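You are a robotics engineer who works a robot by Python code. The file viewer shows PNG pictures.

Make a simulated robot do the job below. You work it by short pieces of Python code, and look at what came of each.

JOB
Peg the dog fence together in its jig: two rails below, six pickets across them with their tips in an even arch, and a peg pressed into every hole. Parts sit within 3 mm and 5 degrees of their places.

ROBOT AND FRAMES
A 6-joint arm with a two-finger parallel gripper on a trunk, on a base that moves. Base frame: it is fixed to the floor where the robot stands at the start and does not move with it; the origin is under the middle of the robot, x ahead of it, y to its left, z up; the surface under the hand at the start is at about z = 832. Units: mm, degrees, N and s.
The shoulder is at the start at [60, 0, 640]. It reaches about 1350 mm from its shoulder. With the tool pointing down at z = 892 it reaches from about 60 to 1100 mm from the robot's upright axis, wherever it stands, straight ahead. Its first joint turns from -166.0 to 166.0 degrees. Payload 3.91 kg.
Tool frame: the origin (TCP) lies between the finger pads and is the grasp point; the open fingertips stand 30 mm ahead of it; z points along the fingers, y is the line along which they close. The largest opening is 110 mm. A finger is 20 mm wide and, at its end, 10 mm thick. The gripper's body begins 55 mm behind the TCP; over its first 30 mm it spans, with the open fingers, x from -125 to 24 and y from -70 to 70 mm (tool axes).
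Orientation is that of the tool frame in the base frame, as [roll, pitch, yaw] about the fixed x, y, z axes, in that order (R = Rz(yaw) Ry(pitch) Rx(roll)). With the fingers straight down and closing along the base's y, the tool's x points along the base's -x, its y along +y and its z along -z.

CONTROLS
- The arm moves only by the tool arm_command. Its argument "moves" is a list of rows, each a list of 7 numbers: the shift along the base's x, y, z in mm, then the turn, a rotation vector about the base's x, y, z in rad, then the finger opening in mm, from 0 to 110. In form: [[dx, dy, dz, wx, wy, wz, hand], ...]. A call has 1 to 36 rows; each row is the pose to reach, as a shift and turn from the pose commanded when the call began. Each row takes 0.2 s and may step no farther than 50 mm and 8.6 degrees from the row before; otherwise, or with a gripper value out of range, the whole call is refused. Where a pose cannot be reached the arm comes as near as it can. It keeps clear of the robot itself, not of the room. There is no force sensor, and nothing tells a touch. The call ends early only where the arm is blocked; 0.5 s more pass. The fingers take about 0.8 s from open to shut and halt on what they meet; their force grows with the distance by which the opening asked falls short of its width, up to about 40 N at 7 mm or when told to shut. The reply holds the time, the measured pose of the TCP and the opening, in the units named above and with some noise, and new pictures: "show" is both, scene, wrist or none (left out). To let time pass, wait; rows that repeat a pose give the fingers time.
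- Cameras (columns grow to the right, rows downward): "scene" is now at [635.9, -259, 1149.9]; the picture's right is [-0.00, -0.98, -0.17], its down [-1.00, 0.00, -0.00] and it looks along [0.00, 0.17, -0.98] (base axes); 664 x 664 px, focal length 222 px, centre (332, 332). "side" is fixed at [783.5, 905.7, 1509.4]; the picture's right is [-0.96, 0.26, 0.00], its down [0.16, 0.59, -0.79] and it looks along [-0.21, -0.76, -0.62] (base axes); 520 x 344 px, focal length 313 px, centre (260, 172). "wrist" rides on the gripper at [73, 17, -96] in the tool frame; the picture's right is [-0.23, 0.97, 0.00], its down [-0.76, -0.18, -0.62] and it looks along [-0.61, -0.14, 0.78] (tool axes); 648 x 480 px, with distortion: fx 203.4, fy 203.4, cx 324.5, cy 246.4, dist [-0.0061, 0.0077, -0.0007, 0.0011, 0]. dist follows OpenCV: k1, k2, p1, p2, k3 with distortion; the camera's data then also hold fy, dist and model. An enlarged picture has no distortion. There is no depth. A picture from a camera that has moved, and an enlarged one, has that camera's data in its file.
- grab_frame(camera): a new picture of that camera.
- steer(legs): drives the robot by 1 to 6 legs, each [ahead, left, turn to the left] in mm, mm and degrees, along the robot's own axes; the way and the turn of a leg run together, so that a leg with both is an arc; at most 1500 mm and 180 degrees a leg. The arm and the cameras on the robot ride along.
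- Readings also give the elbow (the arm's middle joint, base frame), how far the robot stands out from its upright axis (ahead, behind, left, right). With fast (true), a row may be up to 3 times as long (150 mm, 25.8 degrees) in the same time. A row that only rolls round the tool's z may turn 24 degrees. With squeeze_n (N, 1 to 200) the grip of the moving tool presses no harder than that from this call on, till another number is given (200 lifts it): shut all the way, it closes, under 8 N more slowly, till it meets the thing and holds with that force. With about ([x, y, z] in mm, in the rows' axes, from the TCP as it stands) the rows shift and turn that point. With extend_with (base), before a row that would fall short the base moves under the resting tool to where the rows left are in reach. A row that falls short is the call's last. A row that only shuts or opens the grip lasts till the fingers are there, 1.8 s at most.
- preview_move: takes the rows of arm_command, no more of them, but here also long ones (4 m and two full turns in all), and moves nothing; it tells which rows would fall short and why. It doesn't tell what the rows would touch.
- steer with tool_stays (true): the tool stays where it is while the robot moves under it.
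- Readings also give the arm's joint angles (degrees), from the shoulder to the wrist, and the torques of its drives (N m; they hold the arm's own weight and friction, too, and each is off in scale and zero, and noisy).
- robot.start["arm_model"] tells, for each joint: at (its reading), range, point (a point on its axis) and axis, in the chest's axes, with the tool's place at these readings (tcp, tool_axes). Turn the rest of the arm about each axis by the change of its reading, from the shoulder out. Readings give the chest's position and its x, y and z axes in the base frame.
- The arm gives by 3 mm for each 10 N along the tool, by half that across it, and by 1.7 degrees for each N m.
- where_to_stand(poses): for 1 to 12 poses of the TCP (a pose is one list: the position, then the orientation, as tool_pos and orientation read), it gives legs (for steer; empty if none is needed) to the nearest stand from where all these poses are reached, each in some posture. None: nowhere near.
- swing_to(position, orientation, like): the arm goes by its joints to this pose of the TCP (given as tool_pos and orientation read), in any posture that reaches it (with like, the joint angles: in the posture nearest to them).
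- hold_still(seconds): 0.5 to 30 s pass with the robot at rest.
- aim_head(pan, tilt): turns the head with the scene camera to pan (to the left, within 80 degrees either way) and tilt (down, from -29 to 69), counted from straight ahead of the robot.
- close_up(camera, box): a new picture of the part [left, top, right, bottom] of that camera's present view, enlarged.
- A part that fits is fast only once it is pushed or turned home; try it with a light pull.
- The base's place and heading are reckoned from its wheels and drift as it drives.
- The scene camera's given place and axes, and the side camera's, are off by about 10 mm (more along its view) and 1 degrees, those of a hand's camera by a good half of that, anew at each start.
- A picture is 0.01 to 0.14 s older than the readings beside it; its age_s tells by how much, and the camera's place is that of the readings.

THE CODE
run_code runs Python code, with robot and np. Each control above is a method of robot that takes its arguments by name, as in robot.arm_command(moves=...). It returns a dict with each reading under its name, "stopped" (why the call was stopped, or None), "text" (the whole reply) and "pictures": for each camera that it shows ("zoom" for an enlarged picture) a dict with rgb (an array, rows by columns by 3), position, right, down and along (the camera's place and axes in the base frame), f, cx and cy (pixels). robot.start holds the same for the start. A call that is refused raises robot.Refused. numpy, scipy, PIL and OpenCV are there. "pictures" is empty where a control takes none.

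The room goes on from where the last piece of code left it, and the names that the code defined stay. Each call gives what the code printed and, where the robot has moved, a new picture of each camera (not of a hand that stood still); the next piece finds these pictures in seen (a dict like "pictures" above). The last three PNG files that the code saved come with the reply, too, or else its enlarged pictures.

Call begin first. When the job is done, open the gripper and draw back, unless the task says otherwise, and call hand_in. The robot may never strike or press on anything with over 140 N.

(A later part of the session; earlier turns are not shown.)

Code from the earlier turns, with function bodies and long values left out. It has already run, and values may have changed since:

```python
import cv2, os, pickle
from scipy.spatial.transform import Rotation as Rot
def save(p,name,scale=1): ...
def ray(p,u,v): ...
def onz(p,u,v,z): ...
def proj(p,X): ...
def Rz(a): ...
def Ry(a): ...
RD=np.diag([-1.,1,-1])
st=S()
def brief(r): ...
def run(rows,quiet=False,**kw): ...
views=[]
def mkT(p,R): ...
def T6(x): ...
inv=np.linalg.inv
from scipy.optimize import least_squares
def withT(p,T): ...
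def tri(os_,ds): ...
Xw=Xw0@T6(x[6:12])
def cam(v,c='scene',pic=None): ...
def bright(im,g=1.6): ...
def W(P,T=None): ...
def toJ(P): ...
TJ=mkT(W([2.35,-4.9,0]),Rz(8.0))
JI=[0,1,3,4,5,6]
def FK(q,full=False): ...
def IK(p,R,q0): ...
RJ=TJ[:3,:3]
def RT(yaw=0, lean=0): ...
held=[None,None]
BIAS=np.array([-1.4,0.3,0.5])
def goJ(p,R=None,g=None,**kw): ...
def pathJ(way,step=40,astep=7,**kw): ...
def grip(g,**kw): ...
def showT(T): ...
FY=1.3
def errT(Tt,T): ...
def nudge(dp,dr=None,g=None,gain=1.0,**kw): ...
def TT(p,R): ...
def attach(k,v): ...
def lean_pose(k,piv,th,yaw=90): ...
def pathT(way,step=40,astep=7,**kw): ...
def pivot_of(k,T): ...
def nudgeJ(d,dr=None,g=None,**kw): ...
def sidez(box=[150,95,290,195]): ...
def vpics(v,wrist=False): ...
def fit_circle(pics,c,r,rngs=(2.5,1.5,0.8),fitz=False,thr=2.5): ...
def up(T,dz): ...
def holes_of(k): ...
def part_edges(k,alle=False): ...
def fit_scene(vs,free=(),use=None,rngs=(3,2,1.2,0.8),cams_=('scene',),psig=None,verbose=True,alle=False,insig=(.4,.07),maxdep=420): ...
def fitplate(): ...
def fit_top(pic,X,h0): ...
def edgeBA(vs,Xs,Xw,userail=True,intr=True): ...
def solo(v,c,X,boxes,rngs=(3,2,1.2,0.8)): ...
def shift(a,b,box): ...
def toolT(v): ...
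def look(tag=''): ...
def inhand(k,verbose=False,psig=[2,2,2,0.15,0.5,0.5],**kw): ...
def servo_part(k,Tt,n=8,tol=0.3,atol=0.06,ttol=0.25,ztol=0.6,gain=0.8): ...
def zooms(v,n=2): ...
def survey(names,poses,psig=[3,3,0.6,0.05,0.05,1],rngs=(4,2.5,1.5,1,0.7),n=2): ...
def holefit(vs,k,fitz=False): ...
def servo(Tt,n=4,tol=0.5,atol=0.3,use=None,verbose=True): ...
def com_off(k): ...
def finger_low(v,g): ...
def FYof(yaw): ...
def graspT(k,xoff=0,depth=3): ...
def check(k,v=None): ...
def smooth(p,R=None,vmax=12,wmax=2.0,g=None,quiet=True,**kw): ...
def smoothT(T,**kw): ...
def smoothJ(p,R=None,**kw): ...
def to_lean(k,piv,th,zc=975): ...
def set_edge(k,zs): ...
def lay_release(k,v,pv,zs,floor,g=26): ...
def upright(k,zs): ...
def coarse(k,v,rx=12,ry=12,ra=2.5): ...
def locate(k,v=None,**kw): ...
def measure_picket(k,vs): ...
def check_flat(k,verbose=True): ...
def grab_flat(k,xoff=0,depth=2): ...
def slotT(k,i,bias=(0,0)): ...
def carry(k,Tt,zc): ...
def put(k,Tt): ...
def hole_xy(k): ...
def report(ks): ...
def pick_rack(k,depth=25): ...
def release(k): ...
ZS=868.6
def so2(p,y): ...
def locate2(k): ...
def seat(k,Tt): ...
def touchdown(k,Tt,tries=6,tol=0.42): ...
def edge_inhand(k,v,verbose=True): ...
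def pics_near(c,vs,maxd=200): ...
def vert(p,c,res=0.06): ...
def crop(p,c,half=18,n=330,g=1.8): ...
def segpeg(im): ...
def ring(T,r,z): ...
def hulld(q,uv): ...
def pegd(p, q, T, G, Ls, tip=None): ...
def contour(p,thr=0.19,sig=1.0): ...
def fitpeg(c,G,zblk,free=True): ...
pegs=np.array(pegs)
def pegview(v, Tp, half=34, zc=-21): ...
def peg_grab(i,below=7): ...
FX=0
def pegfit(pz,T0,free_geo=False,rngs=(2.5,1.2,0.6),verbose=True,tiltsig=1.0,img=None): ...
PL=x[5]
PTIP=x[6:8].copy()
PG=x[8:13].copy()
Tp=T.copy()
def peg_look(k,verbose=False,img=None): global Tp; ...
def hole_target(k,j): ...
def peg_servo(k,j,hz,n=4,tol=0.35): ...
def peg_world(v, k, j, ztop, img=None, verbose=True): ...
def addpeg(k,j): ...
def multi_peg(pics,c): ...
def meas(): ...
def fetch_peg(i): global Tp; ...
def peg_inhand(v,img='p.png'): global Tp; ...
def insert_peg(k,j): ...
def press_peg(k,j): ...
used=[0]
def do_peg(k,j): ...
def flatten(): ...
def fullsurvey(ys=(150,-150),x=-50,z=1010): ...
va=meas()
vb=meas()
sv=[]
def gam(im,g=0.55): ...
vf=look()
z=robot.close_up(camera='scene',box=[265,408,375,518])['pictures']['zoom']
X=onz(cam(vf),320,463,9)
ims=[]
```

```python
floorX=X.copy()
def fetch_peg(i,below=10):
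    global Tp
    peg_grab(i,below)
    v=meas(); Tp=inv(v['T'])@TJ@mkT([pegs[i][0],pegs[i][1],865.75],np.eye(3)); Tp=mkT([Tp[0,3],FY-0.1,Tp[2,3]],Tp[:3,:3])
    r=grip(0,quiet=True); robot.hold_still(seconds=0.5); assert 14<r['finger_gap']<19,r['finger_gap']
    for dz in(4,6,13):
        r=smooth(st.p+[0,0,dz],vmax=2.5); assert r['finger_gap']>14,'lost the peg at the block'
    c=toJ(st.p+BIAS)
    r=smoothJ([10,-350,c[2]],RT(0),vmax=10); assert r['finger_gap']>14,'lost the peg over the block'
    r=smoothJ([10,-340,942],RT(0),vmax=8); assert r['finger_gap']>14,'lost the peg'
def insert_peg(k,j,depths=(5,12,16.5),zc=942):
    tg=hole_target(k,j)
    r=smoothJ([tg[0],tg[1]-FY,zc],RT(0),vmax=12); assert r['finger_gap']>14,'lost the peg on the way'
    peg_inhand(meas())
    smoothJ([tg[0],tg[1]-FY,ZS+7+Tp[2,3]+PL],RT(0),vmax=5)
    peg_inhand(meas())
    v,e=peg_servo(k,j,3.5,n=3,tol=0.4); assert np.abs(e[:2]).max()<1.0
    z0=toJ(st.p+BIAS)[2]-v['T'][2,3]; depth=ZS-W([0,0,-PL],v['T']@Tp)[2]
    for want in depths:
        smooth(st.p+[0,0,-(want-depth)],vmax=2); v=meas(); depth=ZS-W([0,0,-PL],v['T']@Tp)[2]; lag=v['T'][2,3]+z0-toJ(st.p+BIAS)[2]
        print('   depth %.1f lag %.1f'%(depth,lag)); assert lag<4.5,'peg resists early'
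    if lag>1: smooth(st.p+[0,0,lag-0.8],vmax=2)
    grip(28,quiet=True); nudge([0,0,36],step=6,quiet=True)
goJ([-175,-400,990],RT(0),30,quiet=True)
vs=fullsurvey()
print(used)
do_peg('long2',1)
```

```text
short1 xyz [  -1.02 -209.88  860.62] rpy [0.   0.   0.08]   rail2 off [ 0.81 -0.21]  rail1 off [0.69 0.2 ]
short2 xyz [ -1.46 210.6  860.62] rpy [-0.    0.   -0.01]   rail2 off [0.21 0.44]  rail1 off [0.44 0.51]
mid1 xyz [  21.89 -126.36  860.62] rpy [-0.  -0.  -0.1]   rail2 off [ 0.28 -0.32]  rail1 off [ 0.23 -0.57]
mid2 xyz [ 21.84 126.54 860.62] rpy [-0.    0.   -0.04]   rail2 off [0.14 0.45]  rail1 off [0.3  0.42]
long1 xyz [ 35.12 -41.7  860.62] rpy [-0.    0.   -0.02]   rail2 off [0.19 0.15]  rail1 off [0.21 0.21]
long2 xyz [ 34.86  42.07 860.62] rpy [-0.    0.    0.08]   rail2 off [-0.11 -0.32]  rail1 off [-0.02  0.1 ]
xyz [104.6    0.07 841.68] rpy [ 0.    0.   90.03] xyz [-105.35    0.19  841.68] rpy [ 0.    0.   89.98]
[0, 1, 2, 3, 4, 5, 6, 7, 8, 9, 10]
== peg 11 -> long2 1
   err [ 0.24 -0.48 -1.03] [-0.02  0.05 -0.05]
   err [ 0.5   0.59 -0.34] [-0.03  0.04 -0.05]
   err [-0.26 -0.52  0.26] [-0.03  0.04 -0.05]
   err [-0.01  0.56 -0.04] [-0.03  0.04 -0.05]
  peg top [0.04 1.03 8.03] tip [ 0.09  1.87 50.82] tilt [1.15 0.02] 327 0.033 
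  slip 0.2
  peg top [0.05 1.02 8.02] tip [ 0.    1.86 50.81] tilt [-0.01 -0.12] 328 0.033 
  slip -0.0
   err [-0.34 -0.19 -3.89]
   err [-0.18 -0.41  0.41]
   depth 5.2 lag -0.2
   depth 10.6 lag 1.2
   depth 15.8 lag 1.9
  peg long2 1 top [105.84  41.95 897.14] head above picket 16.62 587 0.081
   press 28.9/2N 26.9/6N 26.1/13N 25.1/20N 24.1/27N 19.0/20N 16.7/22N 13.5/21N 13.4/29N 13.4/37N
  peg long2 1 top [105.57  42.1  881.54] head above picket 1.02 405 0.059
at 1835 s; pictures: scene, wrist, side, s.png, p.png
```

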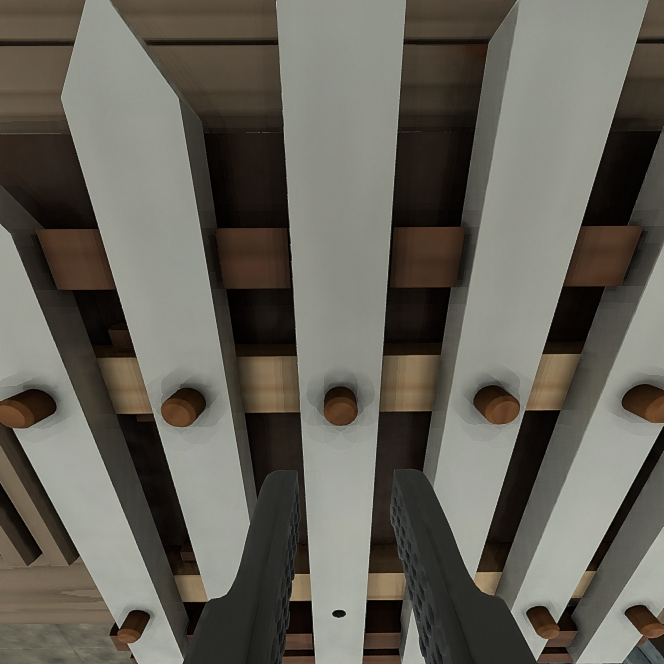

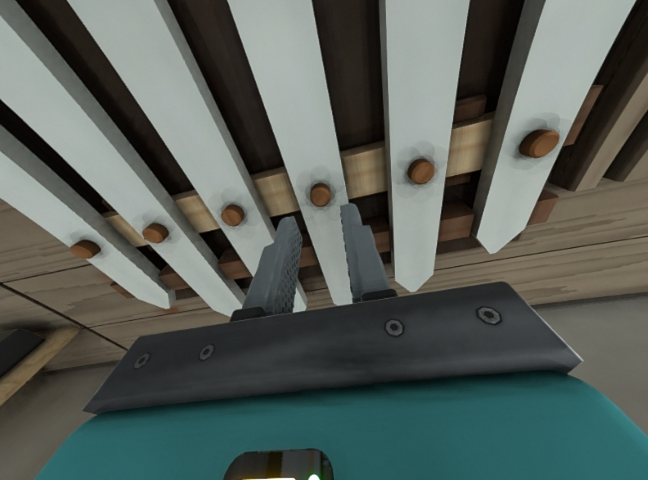

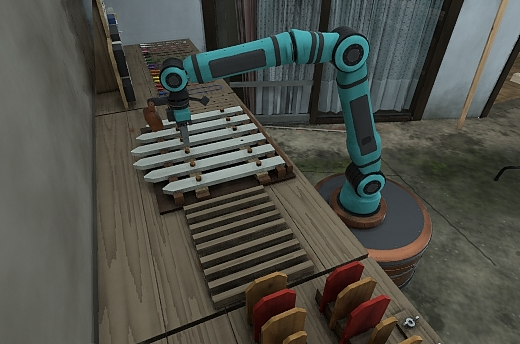

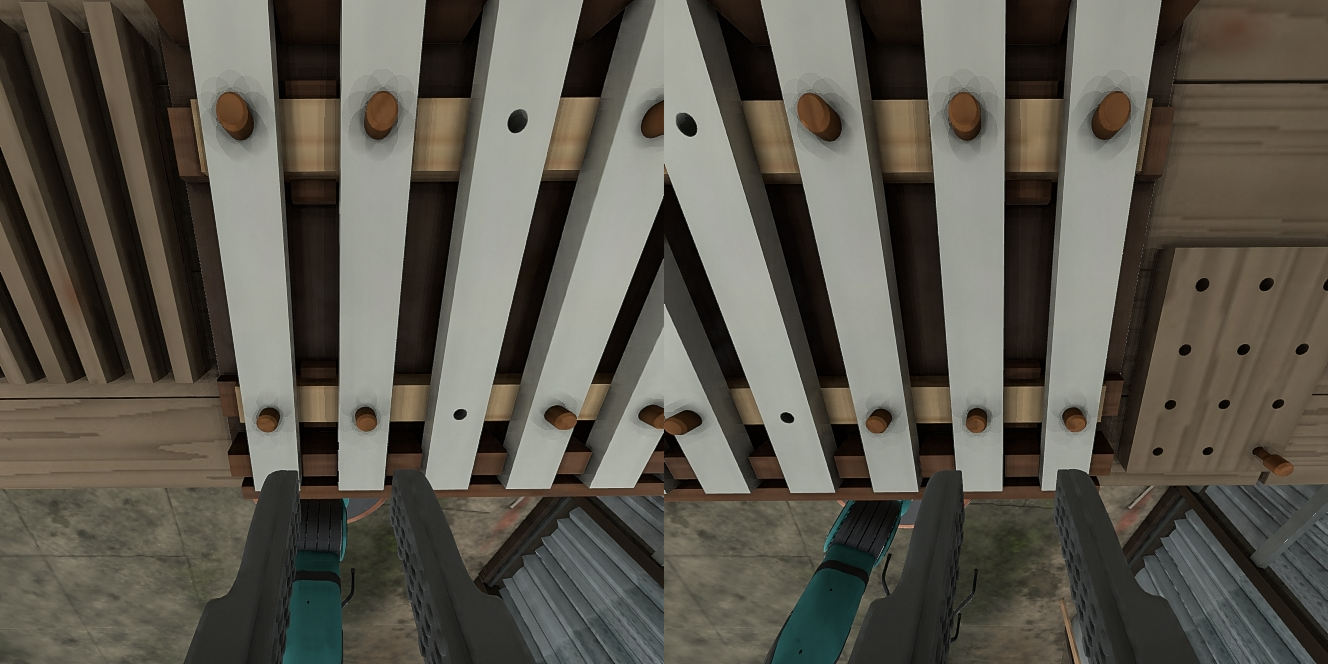

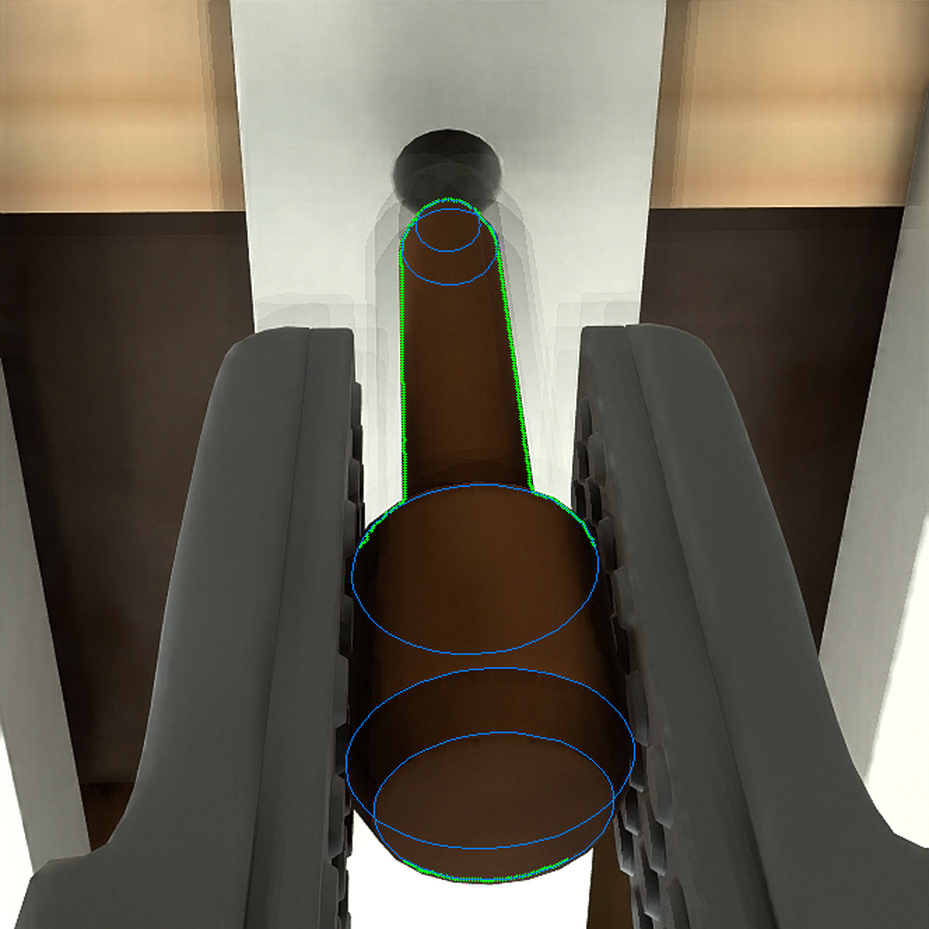

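```python
r=robot.hold_still(seconds=0.5)
print(r['text'])
print(st.p,st.R,st.g,BIAS,floorX)
```

```text
time_s: 1835.0
tool_pos: [799.9, -49.8, 952.4]
orientation: [-180.0, 0.0, -172.0]
finger_gap: 30.0
joint angles: [3.8, 14.2, 0.0, 85.1, 0.0, 80.5, -11.9]
joint torques: [-0.45, -53.23, 2.64, -28.21, -0.33, 0.18, 0.06]
elbow: [251.9, -11.6, 1201.0]
robot x, y, heading: [-1.8, -2.9, -0.0]
stands out: [922.0, 305.0, 305.0, 305.0]
chest position: [61.5, 1.2, 640.6]
chest axes: [[1.0, 0.0, -0.0042], [0.0, 1.0, 0.0002], [0.0042, -0.0002, 1.0]]
head pan, tilt: [0.0, 16.9]
[802.371 -49.816 951.553] [[-0.99  -0.139  0.   ]
 [-0.139  0.99   0.   ]
 [ 0.     0.    -1.   ]] 30 [-1.4  0.3  0.5] [-616.265 -513.419    9.   ]
at 1835 s; pictures: scene, wrist, side
```

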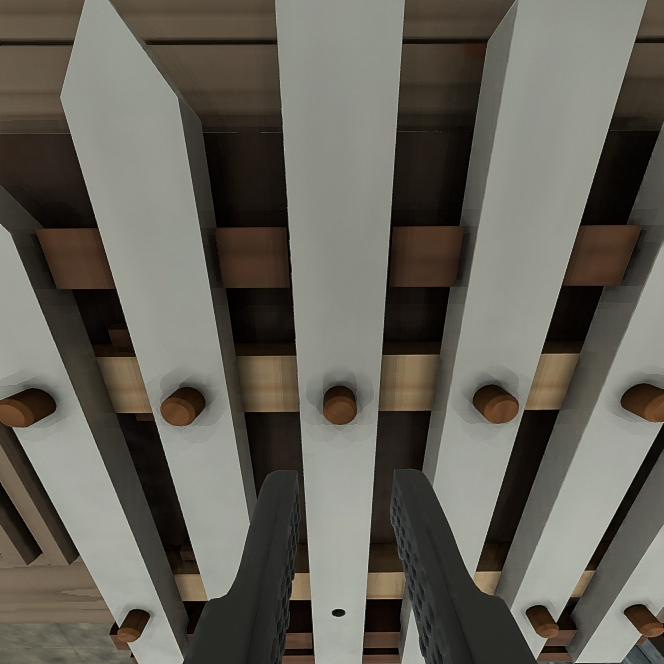

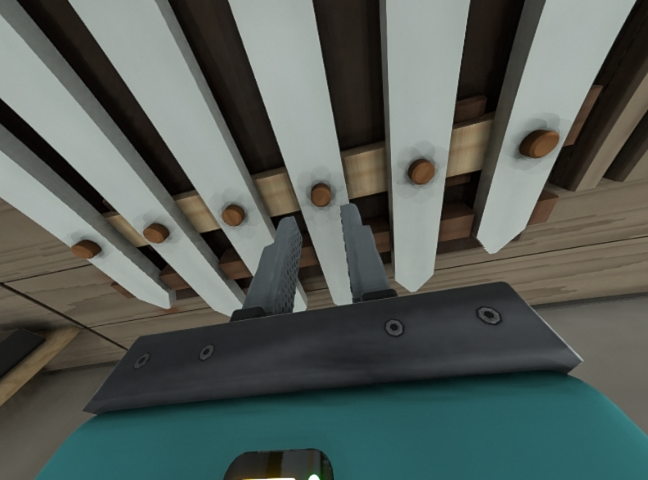

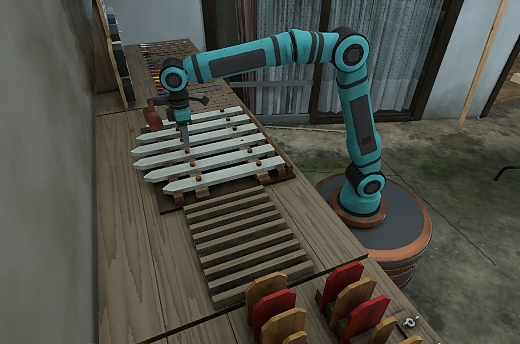

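```python
print(JI,FX,FY,held)
q=np.array(r['joint angles'])
for name,qq in [('now',q)]:
    T,P,A=FK(qq,True); print(name,T[:3,3].round(1)); print(P.round(0))
for z in (900,600,400,200,100,40):
    p=np.array([-616,-513,z]); ang=np.degrees(np.arctan2(p[1],p[0]-60))
    R=Rz(ang)@RD
    qq=IK(p,R,[140,40,0,90,0,50,0]); T,P,A=FK(qq,True); print(z,qq.round(1),(T[:3,3]-p).round(1),'elbow',P[2].round(0),'wrist',P[4].round(0))
```

```text
[0, 1, 3, 4, 5, 6] 0 1.3 [None, array([[-1.   , -0.002,  0.   , 10.016],
       [-0.002,  1.   ,  0.   ,  1.171],
       [-0.   ,  0.   , -1.   , 16.062],
       [ 0.   ,  0.   ,  0.   ,  1.   ]])]
now [797.  -48.9 955.5]
[[  60.    0.  490.]
 [  60.    0.  640.]
 [ 250.  -13. 1203.]
 [ 430.  -24. 1221.]
 [ 796.  -49. 1161.]
 [ 796.  -49. 1091.]]
900 [142.8  26.    0.   73.8   0.   80.2  -0. ] [ 0. -0.  0.] elbow [-180. -182. 1152.] wrist [-616. -513. 1105.]
600 [142.8  35.6   0.   91.2   0.   53.3  -0. ] [0. 0. 0.] elbow [-245. -231. 1095.] wrist [-616. -513.  805.]
400 [142.8  47.9   0.   93.5   0.   38.7  -0. ] [-0.  0. -0.] elbow [-315. -285. 1003.] wrist [-616. -513.  605.]
200 [142.8  63.2   0.   88.7   0.   28.1  -0. ] [ 0.  0. -0.] elbow [-378. -333.  866.] wrist [-616. -513.  405.]
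100 [142.8  71.7   0.   83.5   0.   24.8  -0. ] [0. 0. 0.] elbow [-400. -349.  782.] wrist [-616. -513.  305.]
40 [142.8  77.    0.   79.5   0.   23.5  -0. ] [-0.  0. -0.] elbow [-408. -355.  728.] wrist [-616. -513.  245.]
at 1835 s; pictures: none, as the robot has not moved
```

```python
SH=np.array([60.,0,0])
def cyl(p): return np.degrees(np.arctan2(p[1],p[0]-60)),np.hypot(p[0]-60,p[1]),p[2]
def uncyl(a,r,z): return np.array([60+r*np.cos(np.radians(a)),r*np.sin(np.radians(a)),z])
def arc(a1,r1,z1,R1=None,vmax=35,wmax=5,quiet=True):
    a0,r0,z0=cyl(st.p); Q0=Rz(-a0)@st.R; Q1=Q0 if R1 is None else Rz(-a1)@R1; rv=Rot.from_matrix(Q1@Q0.T).as_rotvec()
    L=np.linalg.norm([np.radians(a1-a0)*max(r0,r1),r1-r0,z1-z0]); A=abs(a1-a0)+np.degrees(np.linalg.norm(rv))
    n=max(2,int(np.ceil(max(L/vmax,A/wmax)*1.5))); k=int(np.ceil(n/36)); m=int(np.ceil(n/k))
    for j in range(k):
        t=np.arange(1,m+1)/m; s=(j+3*t**2-2*t**3)/k
        r=run([(uncyl(a0+(a1-a0)*u,r0+(r1-r0)*u,z0+(z1-z0)*u),Rz(a0+(a1-a0)*u)@Rot.from_rotvec(rv*u).as_matrix()@Q0,st.g) for u in s],quiet=True)
    if not quiet: print(brief(r))
    return r
smooth(st.p+[0,0,150],vmax=30)
a,rr,z=cyl(st.p)
r=arc(a,600,1100,Rz(a)@RD)
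r=arc(-60,600,1100,quiet=False)
print(r['joint angles'])
```

```text
t=1844.9 pos [359.1, -519.1, 1098.7] ori [-179.9, -0.1, 120.2] gap 30.0 J [60.2, 0.6, 0.0, 86.4, -0.1, 92.9, -0.3] T [-0.69, -34.81, 2.4, -27.65, -0.37, 0.07, 0.05] stop None
[60.2, 0.6, 0.0, 86.4, -0.1, 92.9, -0.3]
at 1845 s; pictures: scene, wrist, side
```

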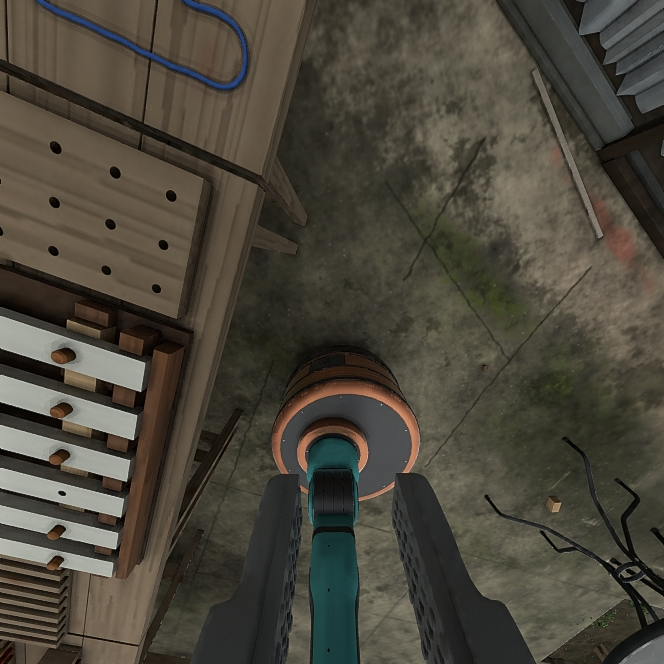

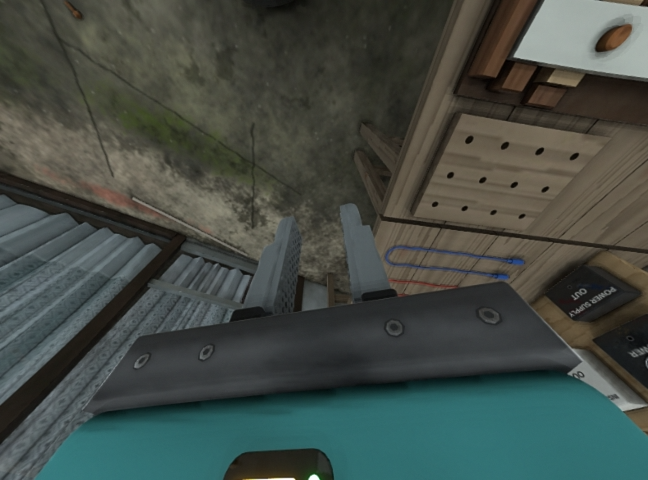

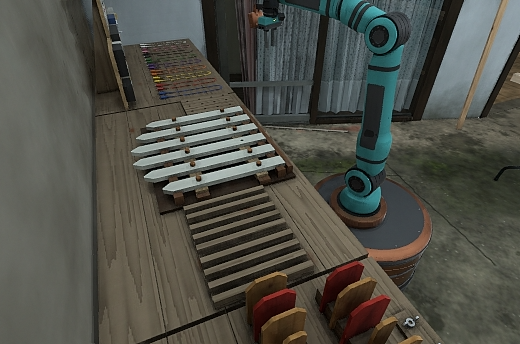

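```python
va=look()
r=arc(-95,600,1100,quiet=False)
vb=look()
for nm,v,px in [('a',va,[(566,438),(487,497),(617,481),(484,368),(553,504)])]:
    p=cam(v)
    for u in px: print(u,onz(p,*u,0).round(0),onz(p,*u,500).round(0))
save(gam(vb['scene']['rgb'],0.7),'b.png',1.5)
```

```text
t=1849.0 pos [5.8, -597.3, 1100.7] ori [-179.8, -0.1, 85.2] gap 30.0 J [95.2, 0.7, 0.0, 86.3, -0.1, 93.0, -0.4] T [0.11, -34.76, 2.33, -27.84, -0.38, 0.1, 0.08] stop None
(566, 438) [-1410.  -395.     0.] [-604. -478.  500.]
(487, 497) [-1321.   240.     0.] [-555. -126.  500.]
(617, 481) [-1995.  -310.     0.] [-929. -430.  500.]
(484, 368) [-629. -512.    0.] [-171. -543.  500.]
(553, 504) [-1778.    62.     0.] [-808. -224.  500.]
at 1849 s; pictures: scene, wrist, side, b.png
```

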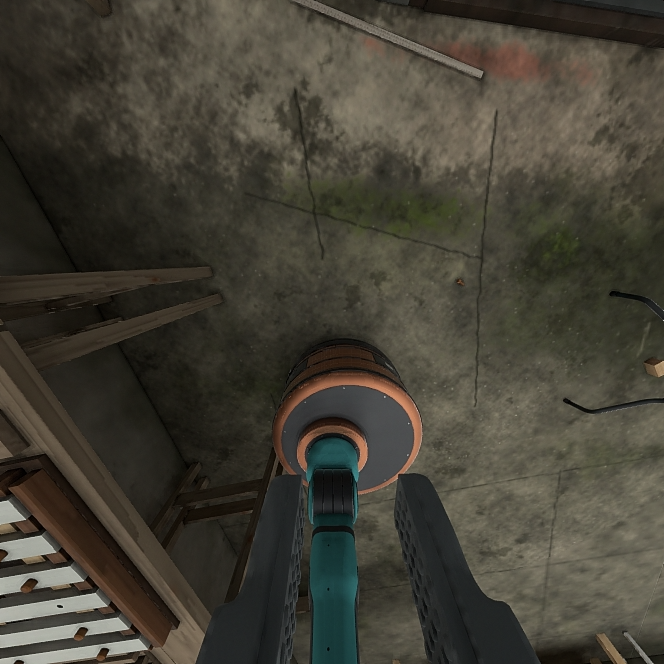

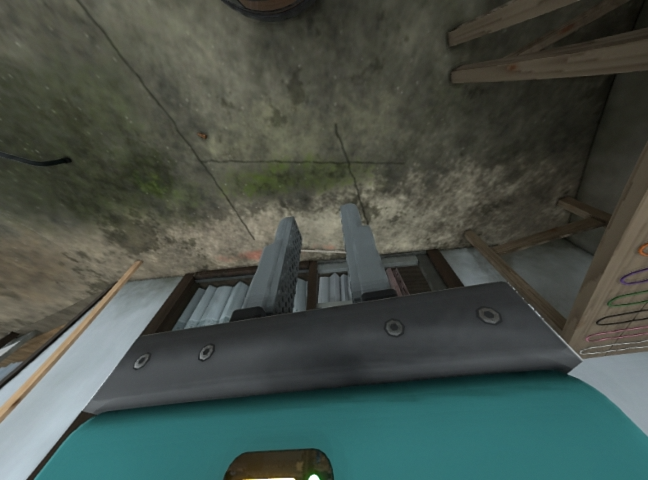

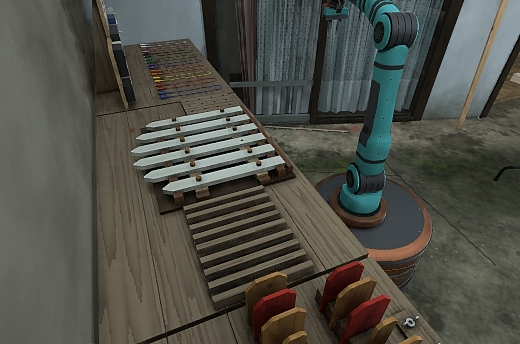

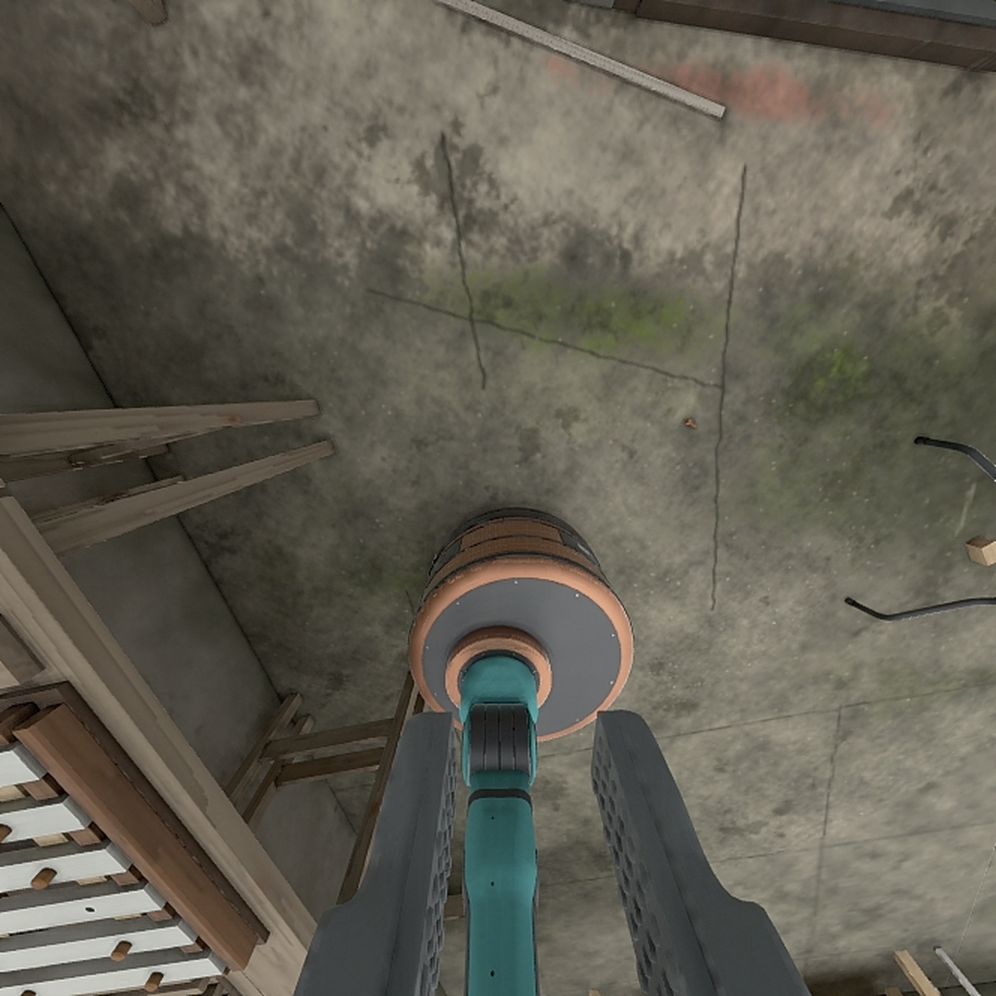

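```python
pa,pb=cam(va),cam(vb)
for ua,ub in [((566,438),(612,294)),((487,497),(566,401)),((484,368),(460,282.5)),((553,504),(655,367))]:
    o1,d1=ray(pa,*ua);o2,d2=ray(pb,*ub); X=tri([o1,o2],[d1,d2]); print(X.round(0),np.linalg.norm(np.cross(X-o1,d1)).round(1))
```

```text
[-1363.  -397.    31.] 3.4
[-1300.   230.    14.] 0.6
[-627. -513.    2.] 0.6
[-1756.    55.    10.] 1.1
at 1849 s; pictures: none, as the robot has not moved
```

```python
a,rr,z=cyl([-620,-513,0]); print(a,rr)
r=arc(a,760,900)
r=arc(a,rr,450,quiet=False)
v=look(); p=cam(v); print(proj(p,[-620,-513,5]))
```

```text
-142.96866832392382 851.8033810686595
t=1861.0 pos [-621.4, -513.0, 451.0] ori [179.9, 0.2, 37.1] gap 30.0 J [143.1, 44.3, 0.0, 93.5, 0.1, 41.9, -0.2] T [-0.04, -80.3, 2.53, -21.43, -0.38, 0.09, -0.01] stop None
[[333.568 299.21 ]]
at 1862 s; pictures: scene, wrist, side
```

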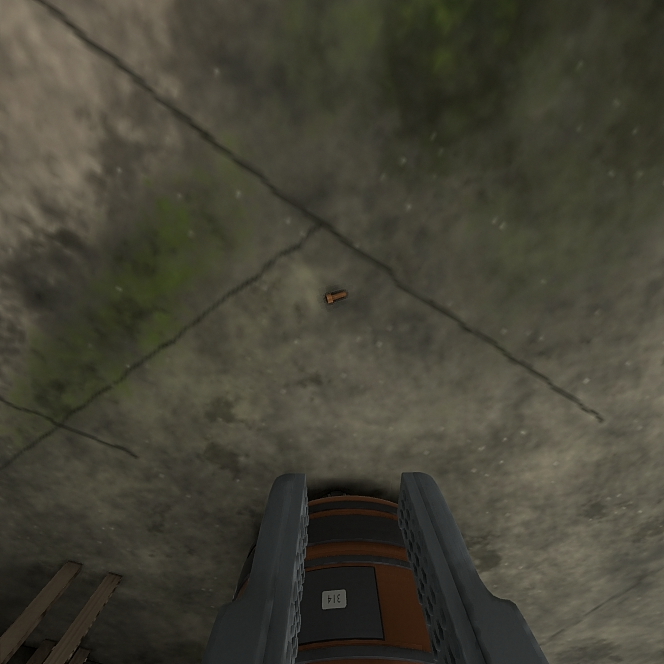

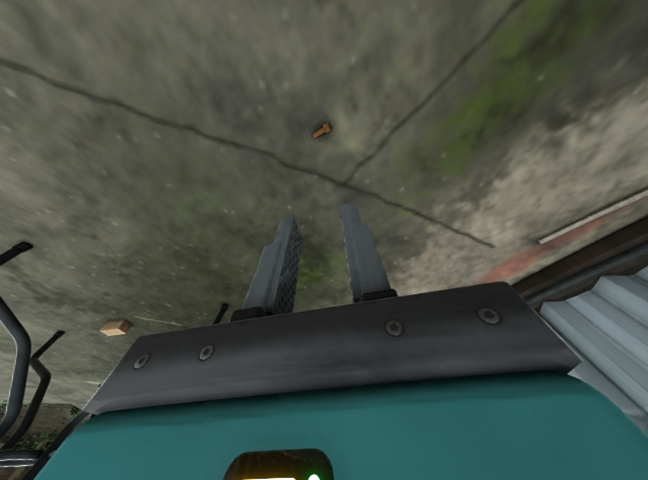

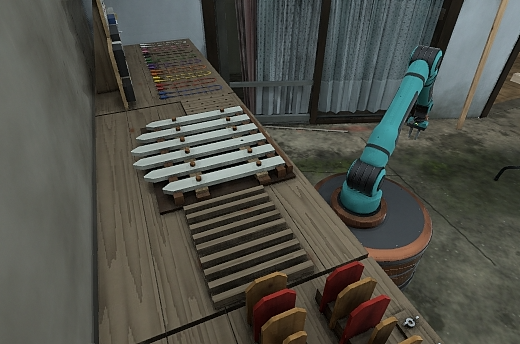

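```python
z=robot.close_up(camera='scene',box=[280,242,392,354])['pictures']['zoom']; pz=cam(v,'scene',z)
q=contour(pz,0.17); X=np.array([onz(pz,*u,7) for u in q]); c=X.mean(0); U,S,Vt=np.linalg.svd(X-c); d=Vt[0]
s=(X-c)@d; w=np.abs((X-c)@Vt[1]); 
if w[s>0].max()>w[s<0].max(): d=-d; s=-s
print(len(q),c.round(1),d.round(3),s.min(),s.max(),np.degrees(np.arctan2(d[1],d[0])))
head0=c+d*s.min(); dirn=d.copy()
def Rfloor(d,beta):
    # tool x toward the tip, leaning over the head end by beta
    d=np.r_[d[:2],0]/np.linalg.norm(d[:2]); b=np.radians(beta); zt=d*np.sin(b)+np.array([0,0,-np.cos(b)]); xt=d*np.cos(b)+np.array([0,0,np.sin(b)])
    return np.c_[xt,np.cross(zt,xt),zt]
for b in (0,10,15):
    print(b,IK(head0+[0,0,25],Rfloor(dirn,b),[143,70,0,80,0,25,-90]).round(1))
for al in (81.5,71.5,66.5):
    for yaw in (0,-20):
        R=RJ@Rz(yaw)@Ry(-al)@RD; p=W([-174.9,-375.3,863])-R[:,2]*24
        qq=IK(p,R,[60,20,0,110,-80,60,70]); T,P,A=FK(qq,True); print(al,yaw,R[:,2].round(2),R[:,0].round(2),qq.round(1),(T[:3,3]-p).round(1),toJ(P[4]).round(0))
```

```text
300 [-626.4 -513.7    7. ] [-0.81   0.587  0.   ] -20.202037748895297 23.89652788417946 144.0544789132787
0 [ 141.9   77.9    0.    78.4    0.    23.7 -106. ]
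10 [139.6  77.7   0.   79.6 -26.3  22.4 -79.3]
15 [138.4  77.9   0.   80.  -38.9  23.7 -66.4]
81.5 0 [ 0.98  0.14 -0.15] [-0.15 -0.02 -0.99] [ 60.8  11.2   0.  118.7 -82.8 -68.3  50.3] [-0. -0. -0.] [-401. -375.  897.]
81.5 -20 [ 0.97 -0.21 -0.15] [-0.14  0.03 -0.99] [ 56.5   5.6   0.  126.  -62.7 -51.3  42.2] [0. 0. 0.] [-388. -298.  897.]
71.5 0 [ 0.94  0.13 -0.32] [-0.31 -0.04 -0.95] [ 60.    9.3   0.  116.4 -93.3 -61.7  58.7] [ 0.  0. -0.] [-392. -375.  936.]
71.5 -20 [ 0.93 -0.2  -0.32] [-0.31  0.07 -0.95] [ 55.8   3.8   0.  123.2 -76.4 -42.5  54.9] [-0.  0. -0.] [-379. -301.  936.]
66.5 0 [ 0.91  0.13 -0.4 ] [-0.39 -0.06 -0.92] [ 59.4   8.6   0.  115.  -99.1 -59.   63.6] [-0. -0. -0.] [-385. -375.  954.]
66.5 -20 [ 0.9  -0.19 -0.4 ] [-0.39  0.08 -0.92] [ 55.3   3.3   0.  121.6 -85.1 -39.1  63. ] [-0. -0.  0.] [-372. -303.  954.]
at 1862 s; pictures: 3416_zoom.png
```

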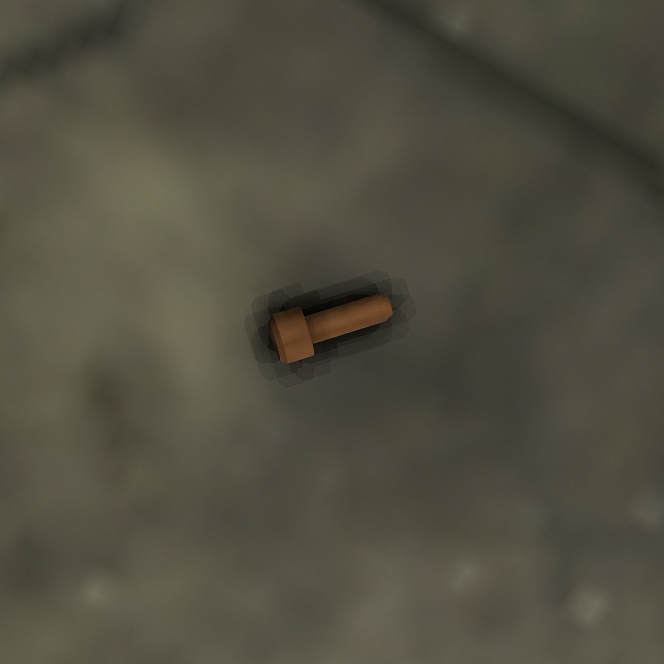

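```python
BETA=10
hc=head0+dirn*7; hc[2]=8.5
Rg=Rfloor(dirn,BETA)
smooth(hc-Rg[:,2]*24+[0,0,300],Rfloor(dirn,0),vmax=30,wmax=7)
r=smooth(hc-Rg[:,2]*(24+100),Rg,vmax=20,wmax=3,g=40,quiet=False)
v=look(); print(showT(v['T0']) if False else v['T0'].round(3), v['p'], st.p)
def wzoom(v,X,half=40):
    p=withT(v['wrist'],Xw); u=proj(p,X)[0]; s=max(54,half*p['f']/((X-p['position'])@p['along'])); h=s*480/648
    u=np.array([np.clip(u[0],s,648-s),np.clip(u[1],h,480-h)])
    z=robot.close_up(camera='wrist',box=[int(u[0]-s),int(u[1]-h),int(u[0]+s),int(u[1]+h)])['pictures']['zoom']; return withT(z,Xw)
def pegT(top,d):
    z=-d/np.linalg.norm(d); y=np.cross(z,[0,0,1.] if abs(z[2])<0.9 else [1.,0,0]); y/=np.linalg.norm(y); return mkT(top,np.c_[np.cross(y,z),y,z])
dW=np.r_[dirn[:2]*np.cos(np.radians(8.5)),-np.sin(np.radians(8.5))]
TPW=pegT(hc-dW*6,dW); T0=inv(v['T0'])@TPW
ps=pegview(v,T0,half=40); pw=wzoom(v,W([0,0,-21],T0)); print({k:x for k,x in pw.items() if k!='rgb'})
```

```text
t=1870.6 pos [-598.3, -534.1, 130.1] ori [179.7, -9.7, 144.0] gap 39.9 J [138.7, 68.5, 0.0, 86.8, -23.3, 24.4, -81.3] T [0.0, -91.04, 2.36, -15.35, -0.38, 0.36, 0.06] stop None
[[  -0.796    0.59    -0.133 -598.846]
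 [   0.581    0.808    0.103 -534.165]
 [   0.169    0.005   -0.986  131.099]
 [   0.       0.       0.       1.   ]] [-598.4 -534.3  130.4] [-598.252 -534.062  130.616]
{'position': array([ 71.748,  20.282, -89.093]), 'right': array([-0.236,  0.972, -0.008]), 'down': array([-0.764, -0.19 , -0.617]), 'along': array([-0.601, -0.14 ,  0.787]), 'f': 1218.6, 'cx': 375.5, 'cy': 752.2, 'age_s': 0.05}
at 1871 s; pictures: scene, wrist, side, 3422_zoom.png, 3423_zoom.png
```

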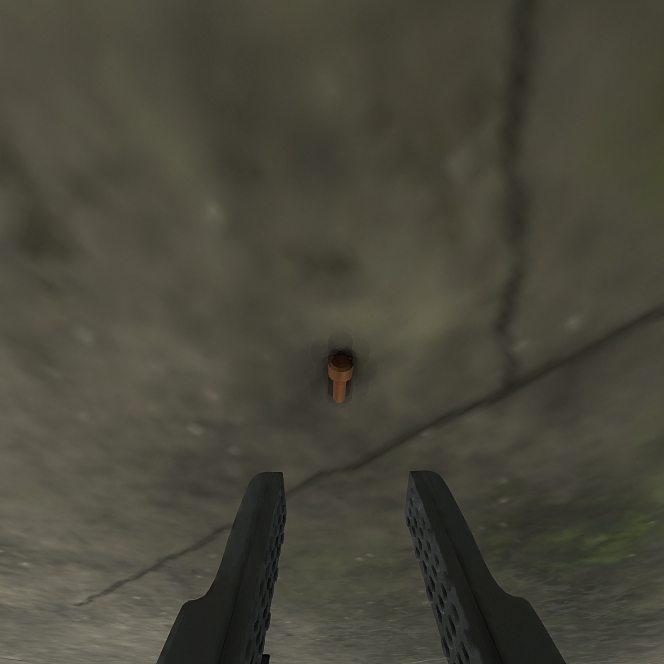

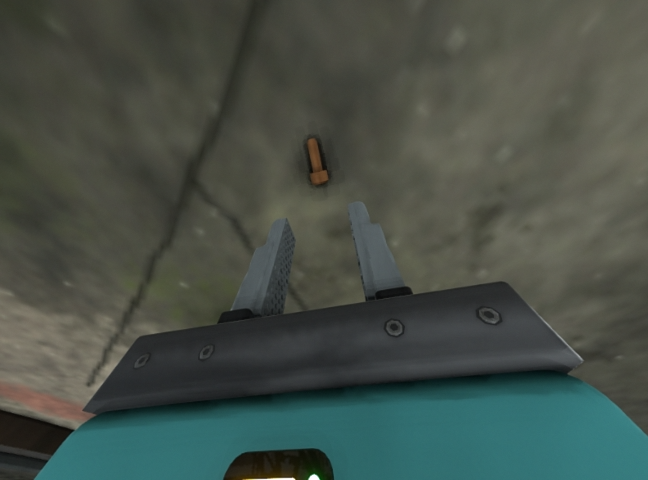

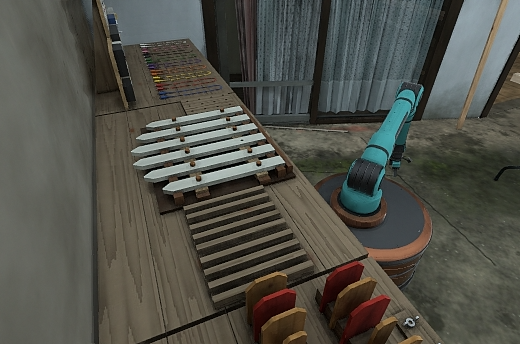

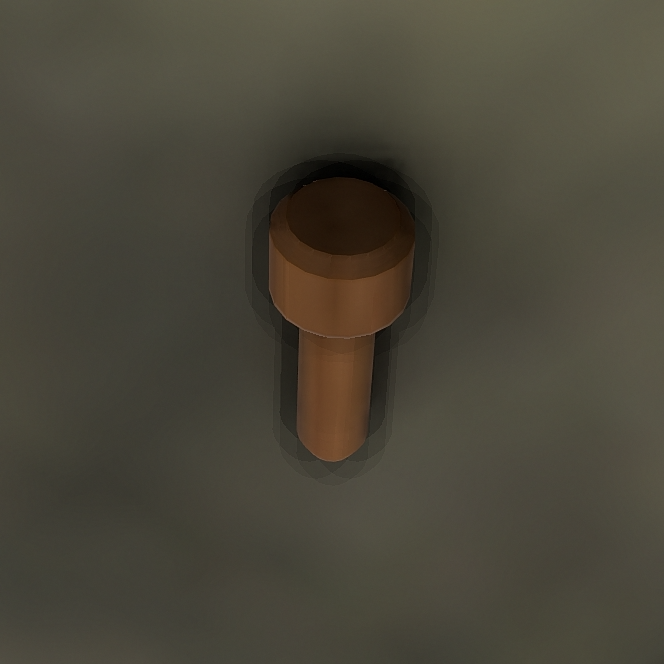

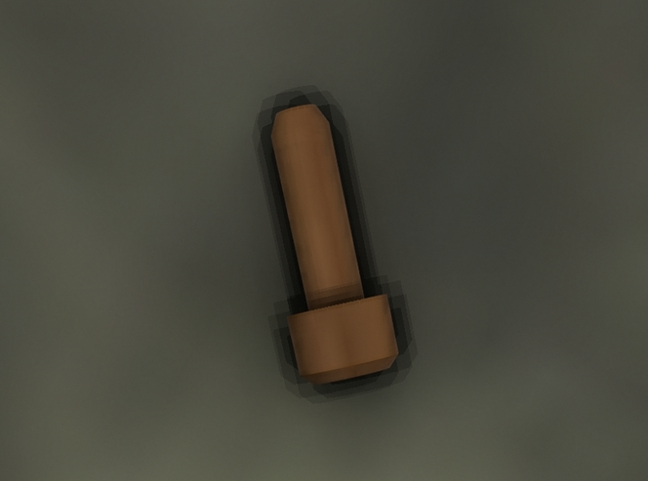

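```python
def stfit(pics,T0,rngs=(8,3,1,0.6),sig=(10,10,10,10,10),img='p.png',thr=0.17):
    qs=[contour(p,thr)[::2] for p in pics]; ss=[p['f']/((W([0,0,-20],T0)-p['position'])@p['along']) for p in pics]; x=np.zeros(5)
    def dist(x,i,q): return pegd(pics[i],q,T0@T6(np.r_[x,0]),PG,PL,PTIP)[0]/ss[i]
    for rg in rngs:
        sel=[q[np.abs(dist(x,i,q))<rg] for i,q in enumerate(qs)]
        so=least_squares(lambda y:np.concatenate([dist(y,i,q)/0.1 for i,q in enumerate(sel) if len(q)]+[y/np.array(sig)*5]),x,loss='soft_l1',max_nfev=25); x=so.x
    T=T0@T6(np.r_[x,0])
    print('  head centre',W([0,0,-7],T).round(2),'tip',W([0,0,-PL],T).round(2),'axis',(-T[:3,2]).round(3),[(len(q),round(float(np.median(np.abs(dist(x,i,q)))),3)) for i,q in enumerate(sel) if len(q)])
    if img:
        ims=[]
        for p,q in zip(pics,sel):
            im=bright(p['rgb'],1.4)
            for a in q: cv2.circle(im,(int(a[0]),int(a[1])),1,(0,255,0),-1)
            for r_,z_ in((PG[0],0),(PG[1],-PG[2]),(PG[1],-PG[3]),(PG[4],-PL+PTIP[1]),(PTIP[0],-PL)):
                cv2.polylines(im,[proj(p,ring(T,r_,z_)).astype(np.int32)],True,(0,128,255),1)
            ims.append(cv2.copyMakeBorder(im,0,664-im.shape[0],0,0,cv2.BORDER_CONSTANT))
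        save(np.hstack(ims),img)
    return T
T1=stfit([ps],T0,img=None); T1=stfit([pw],T0,img=None); T1=stfit([ps,pw],T0)
TPW=v['T0']@T1; print(W([0,0,-7],TPW),W([0,0,-PL],TPW),np.degrees(np.arcsin(TPW[2,2])))
```

```text
head centre [ -0.57  -0.77 121.26] tip [ 33.35  -0.23 132.7 ] axis [0.947 0.015 0.32 ] [(342, 0.054)]
  head centre [  2.06  -0.44 119.31] tip [ 35.12  -0.51 133.05] axis [ 0.923 -0.002  0.384] [(337, 0.176)]
  head centre [  0.66  -0.99 123.97] tip [ 34.86  -0.35 134.54] axis [0.955 0.018 0.295] [(341, 0.115), (338, 0.216)]
[-616.504 -521.809    9.012] [-644.775 -500.344    4.364] 7.458903575691524
at 1871 s; pictures: p.png
```

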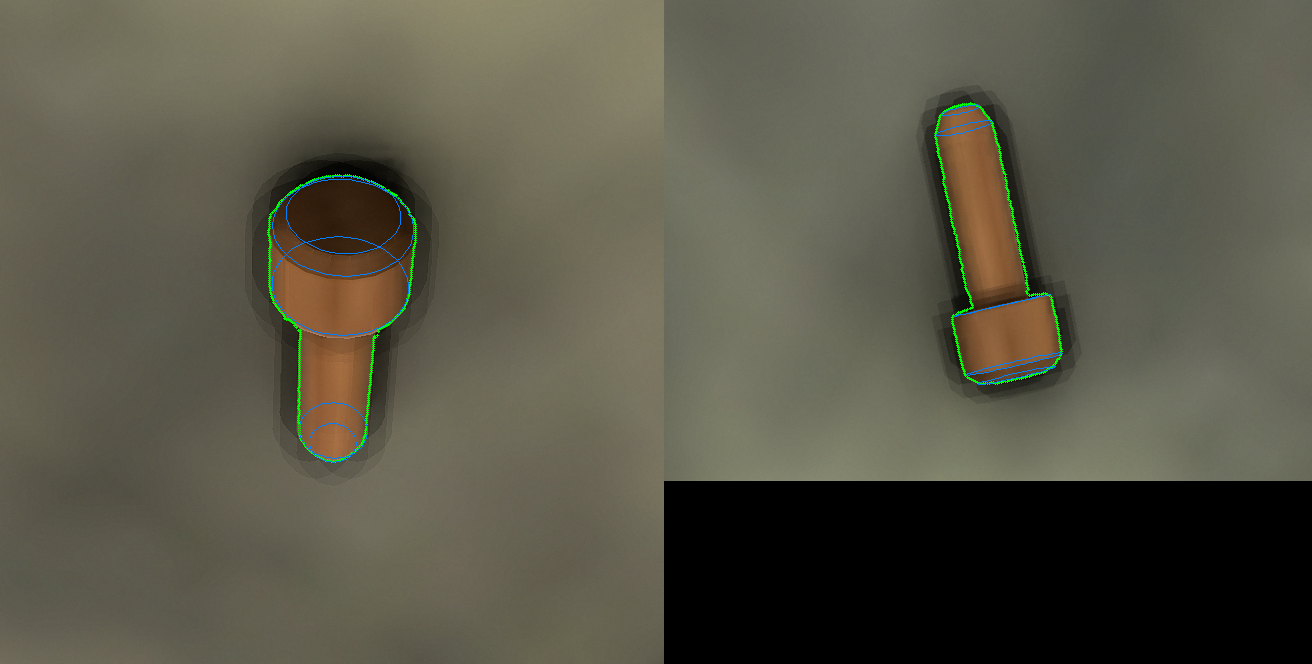

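```python
BETA=6; HC=np.array([0.,1.0,24.])
def floor_meas(img='p.png'):
    global TPW,T1
    v=look(); T0=inv(v['T0'])@TPW
    ps=pegview(v,T0,half=34); pw=wzoom(v,W([0,0,-21],T0),half=42)
    Ts=stfit([ps],T0,rngs=(3,1,0.6),sig=(3,3,3,2,2),img=None); T1=stfit([ps,pw],T0,rngs=(3,1,0.6),img=img); TPW=v['T0']@T1
    print('  world head',W([0,0,-7],TPW).round(2),'tip',W([0,0,-PL],TPW).round(2),'tool-cmd',(v['T0'][:3,3]-st.p).round(2),'read-cmd',(v['p']-st.p).round(2))
    return v
def floor_goal(back):
    R=Rfloor(-TPW[:3,2],BETA); return mkT(W([0,0,-7],TPW)-R@HC+[0,0,back],R)
def corr(v,G,gain=1.0,**kw):
    dR=G[:3,:3]@v['T0'][:3,:3].T; return smooth(st.p+(G[:3,3]-v['T0'][:3,3])*gain,dR@st.R,**kw)
corr(v,floor_goal(30),vmax=10,g=36)
v=floor_meas()
```

```text
head centre [-4.65  1.64 53.23] tip [29.94  1.99 62.45] axis [0.966 0.01  0.258] [(393, 0.074)]
  head centre [-3.7   1.57 54.35] tip [30.99  1.62 63.2 ] axis [0.969 0.001 0.247] [(404, 0.16), (425, 0.123)]
  world head [-616.48 -521.77    8.98] tip [-644.8  -500.46    3.94] tool-cmd [-0.99 -0.13  1.02] read-cmd [-2.58 -0.38  1.2 ]
at 1874 s; pictures: scene, wrist, side, p.png
```

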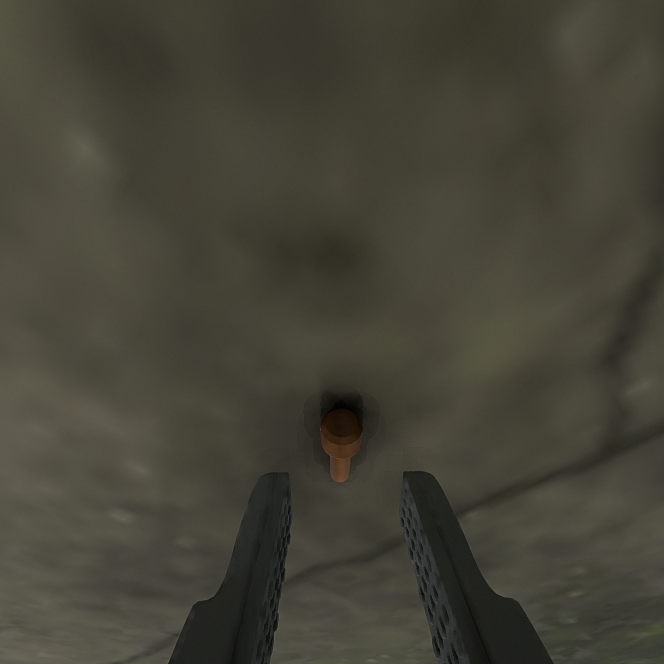

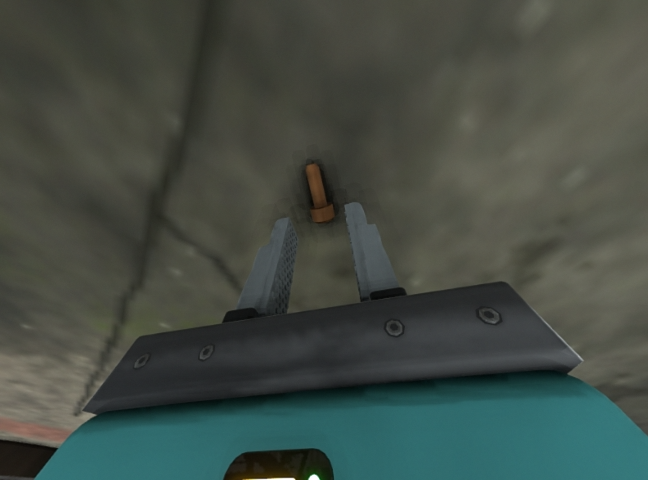

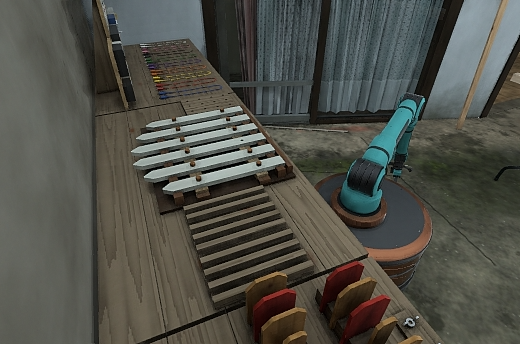

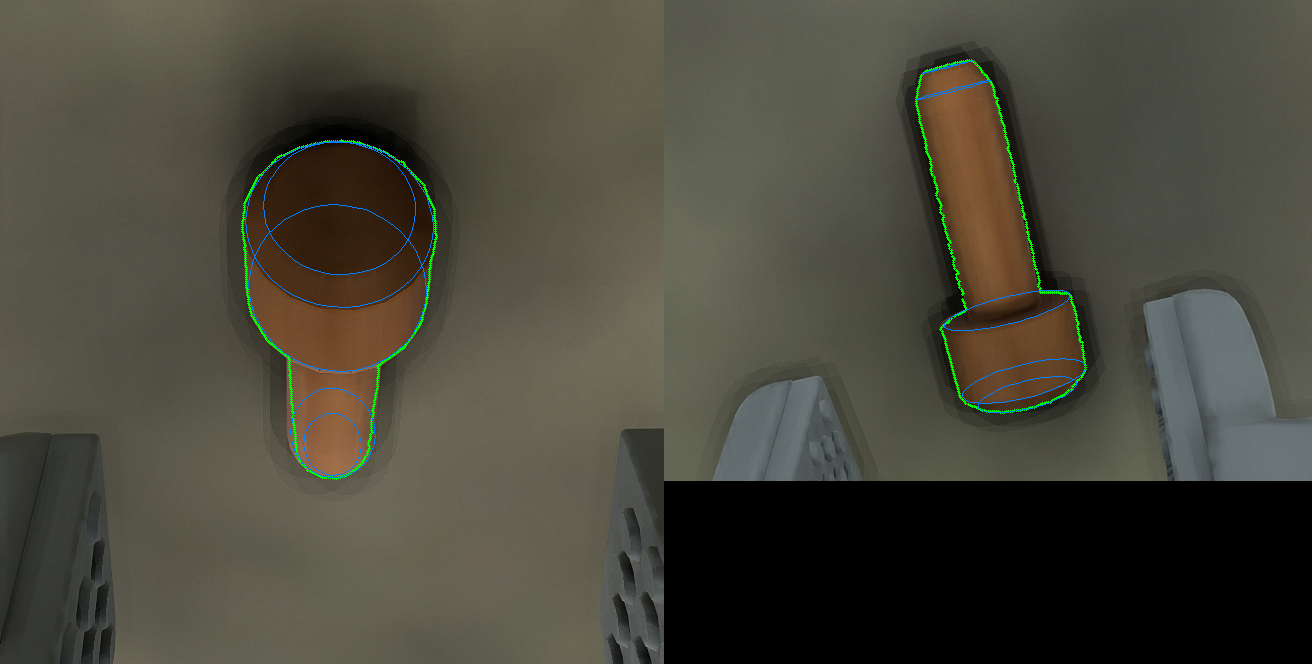

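```python
corr(v,floor_goal(6),vmax=4,g=30)
v=floor_meas()
corr(v,floor_goal(0.3),vmax=1.5)
v=floor_meas()
print(v['tq'])
```

```text
head centre [-1.5   0.92 28.94] tip [33.08  0.76 38.2 ] axis [ 0.966 -0.004  0.258] [(330, 0.106)]
  head centre [-0.54  0.75 29.7 ] tip [34.11  0.83 38.7 ] axis [0.968 0.002 0.251] [(341, 0.161), (428, 0.088)]
  world head [-616.53 -521.9     8.82] tip [-644.8  -500.56    3.62] tool-cmd [-0.71 -0.09  0.57] read-cmd [-1.61 -0.46  0.87]
  head centre [-1.48  1.17 23.74] tip [32.89  0.68 33.74] axis [ 0.96  -0.014  0.279] [(313, 0.076)]
  head centre [-0.23  0.99 24.64] tip [34.45  1.01 33.54] axis [0.969 0.001 0.249] [(334, 0.186), (434, 0.083)]
  world head [-616.48 -521.93    8.85] tip [-644.73 -500.62    3.44] tool-cmd [-0.98 -0.07  0.97] read-cmd [-0.77  0.33 -0.02]
[-0.26, -93.01, 2.7, -14.09, -0.45, 0.32, 0.12]
at 1880 s; pictures: scene, wrist, side, p.png
```

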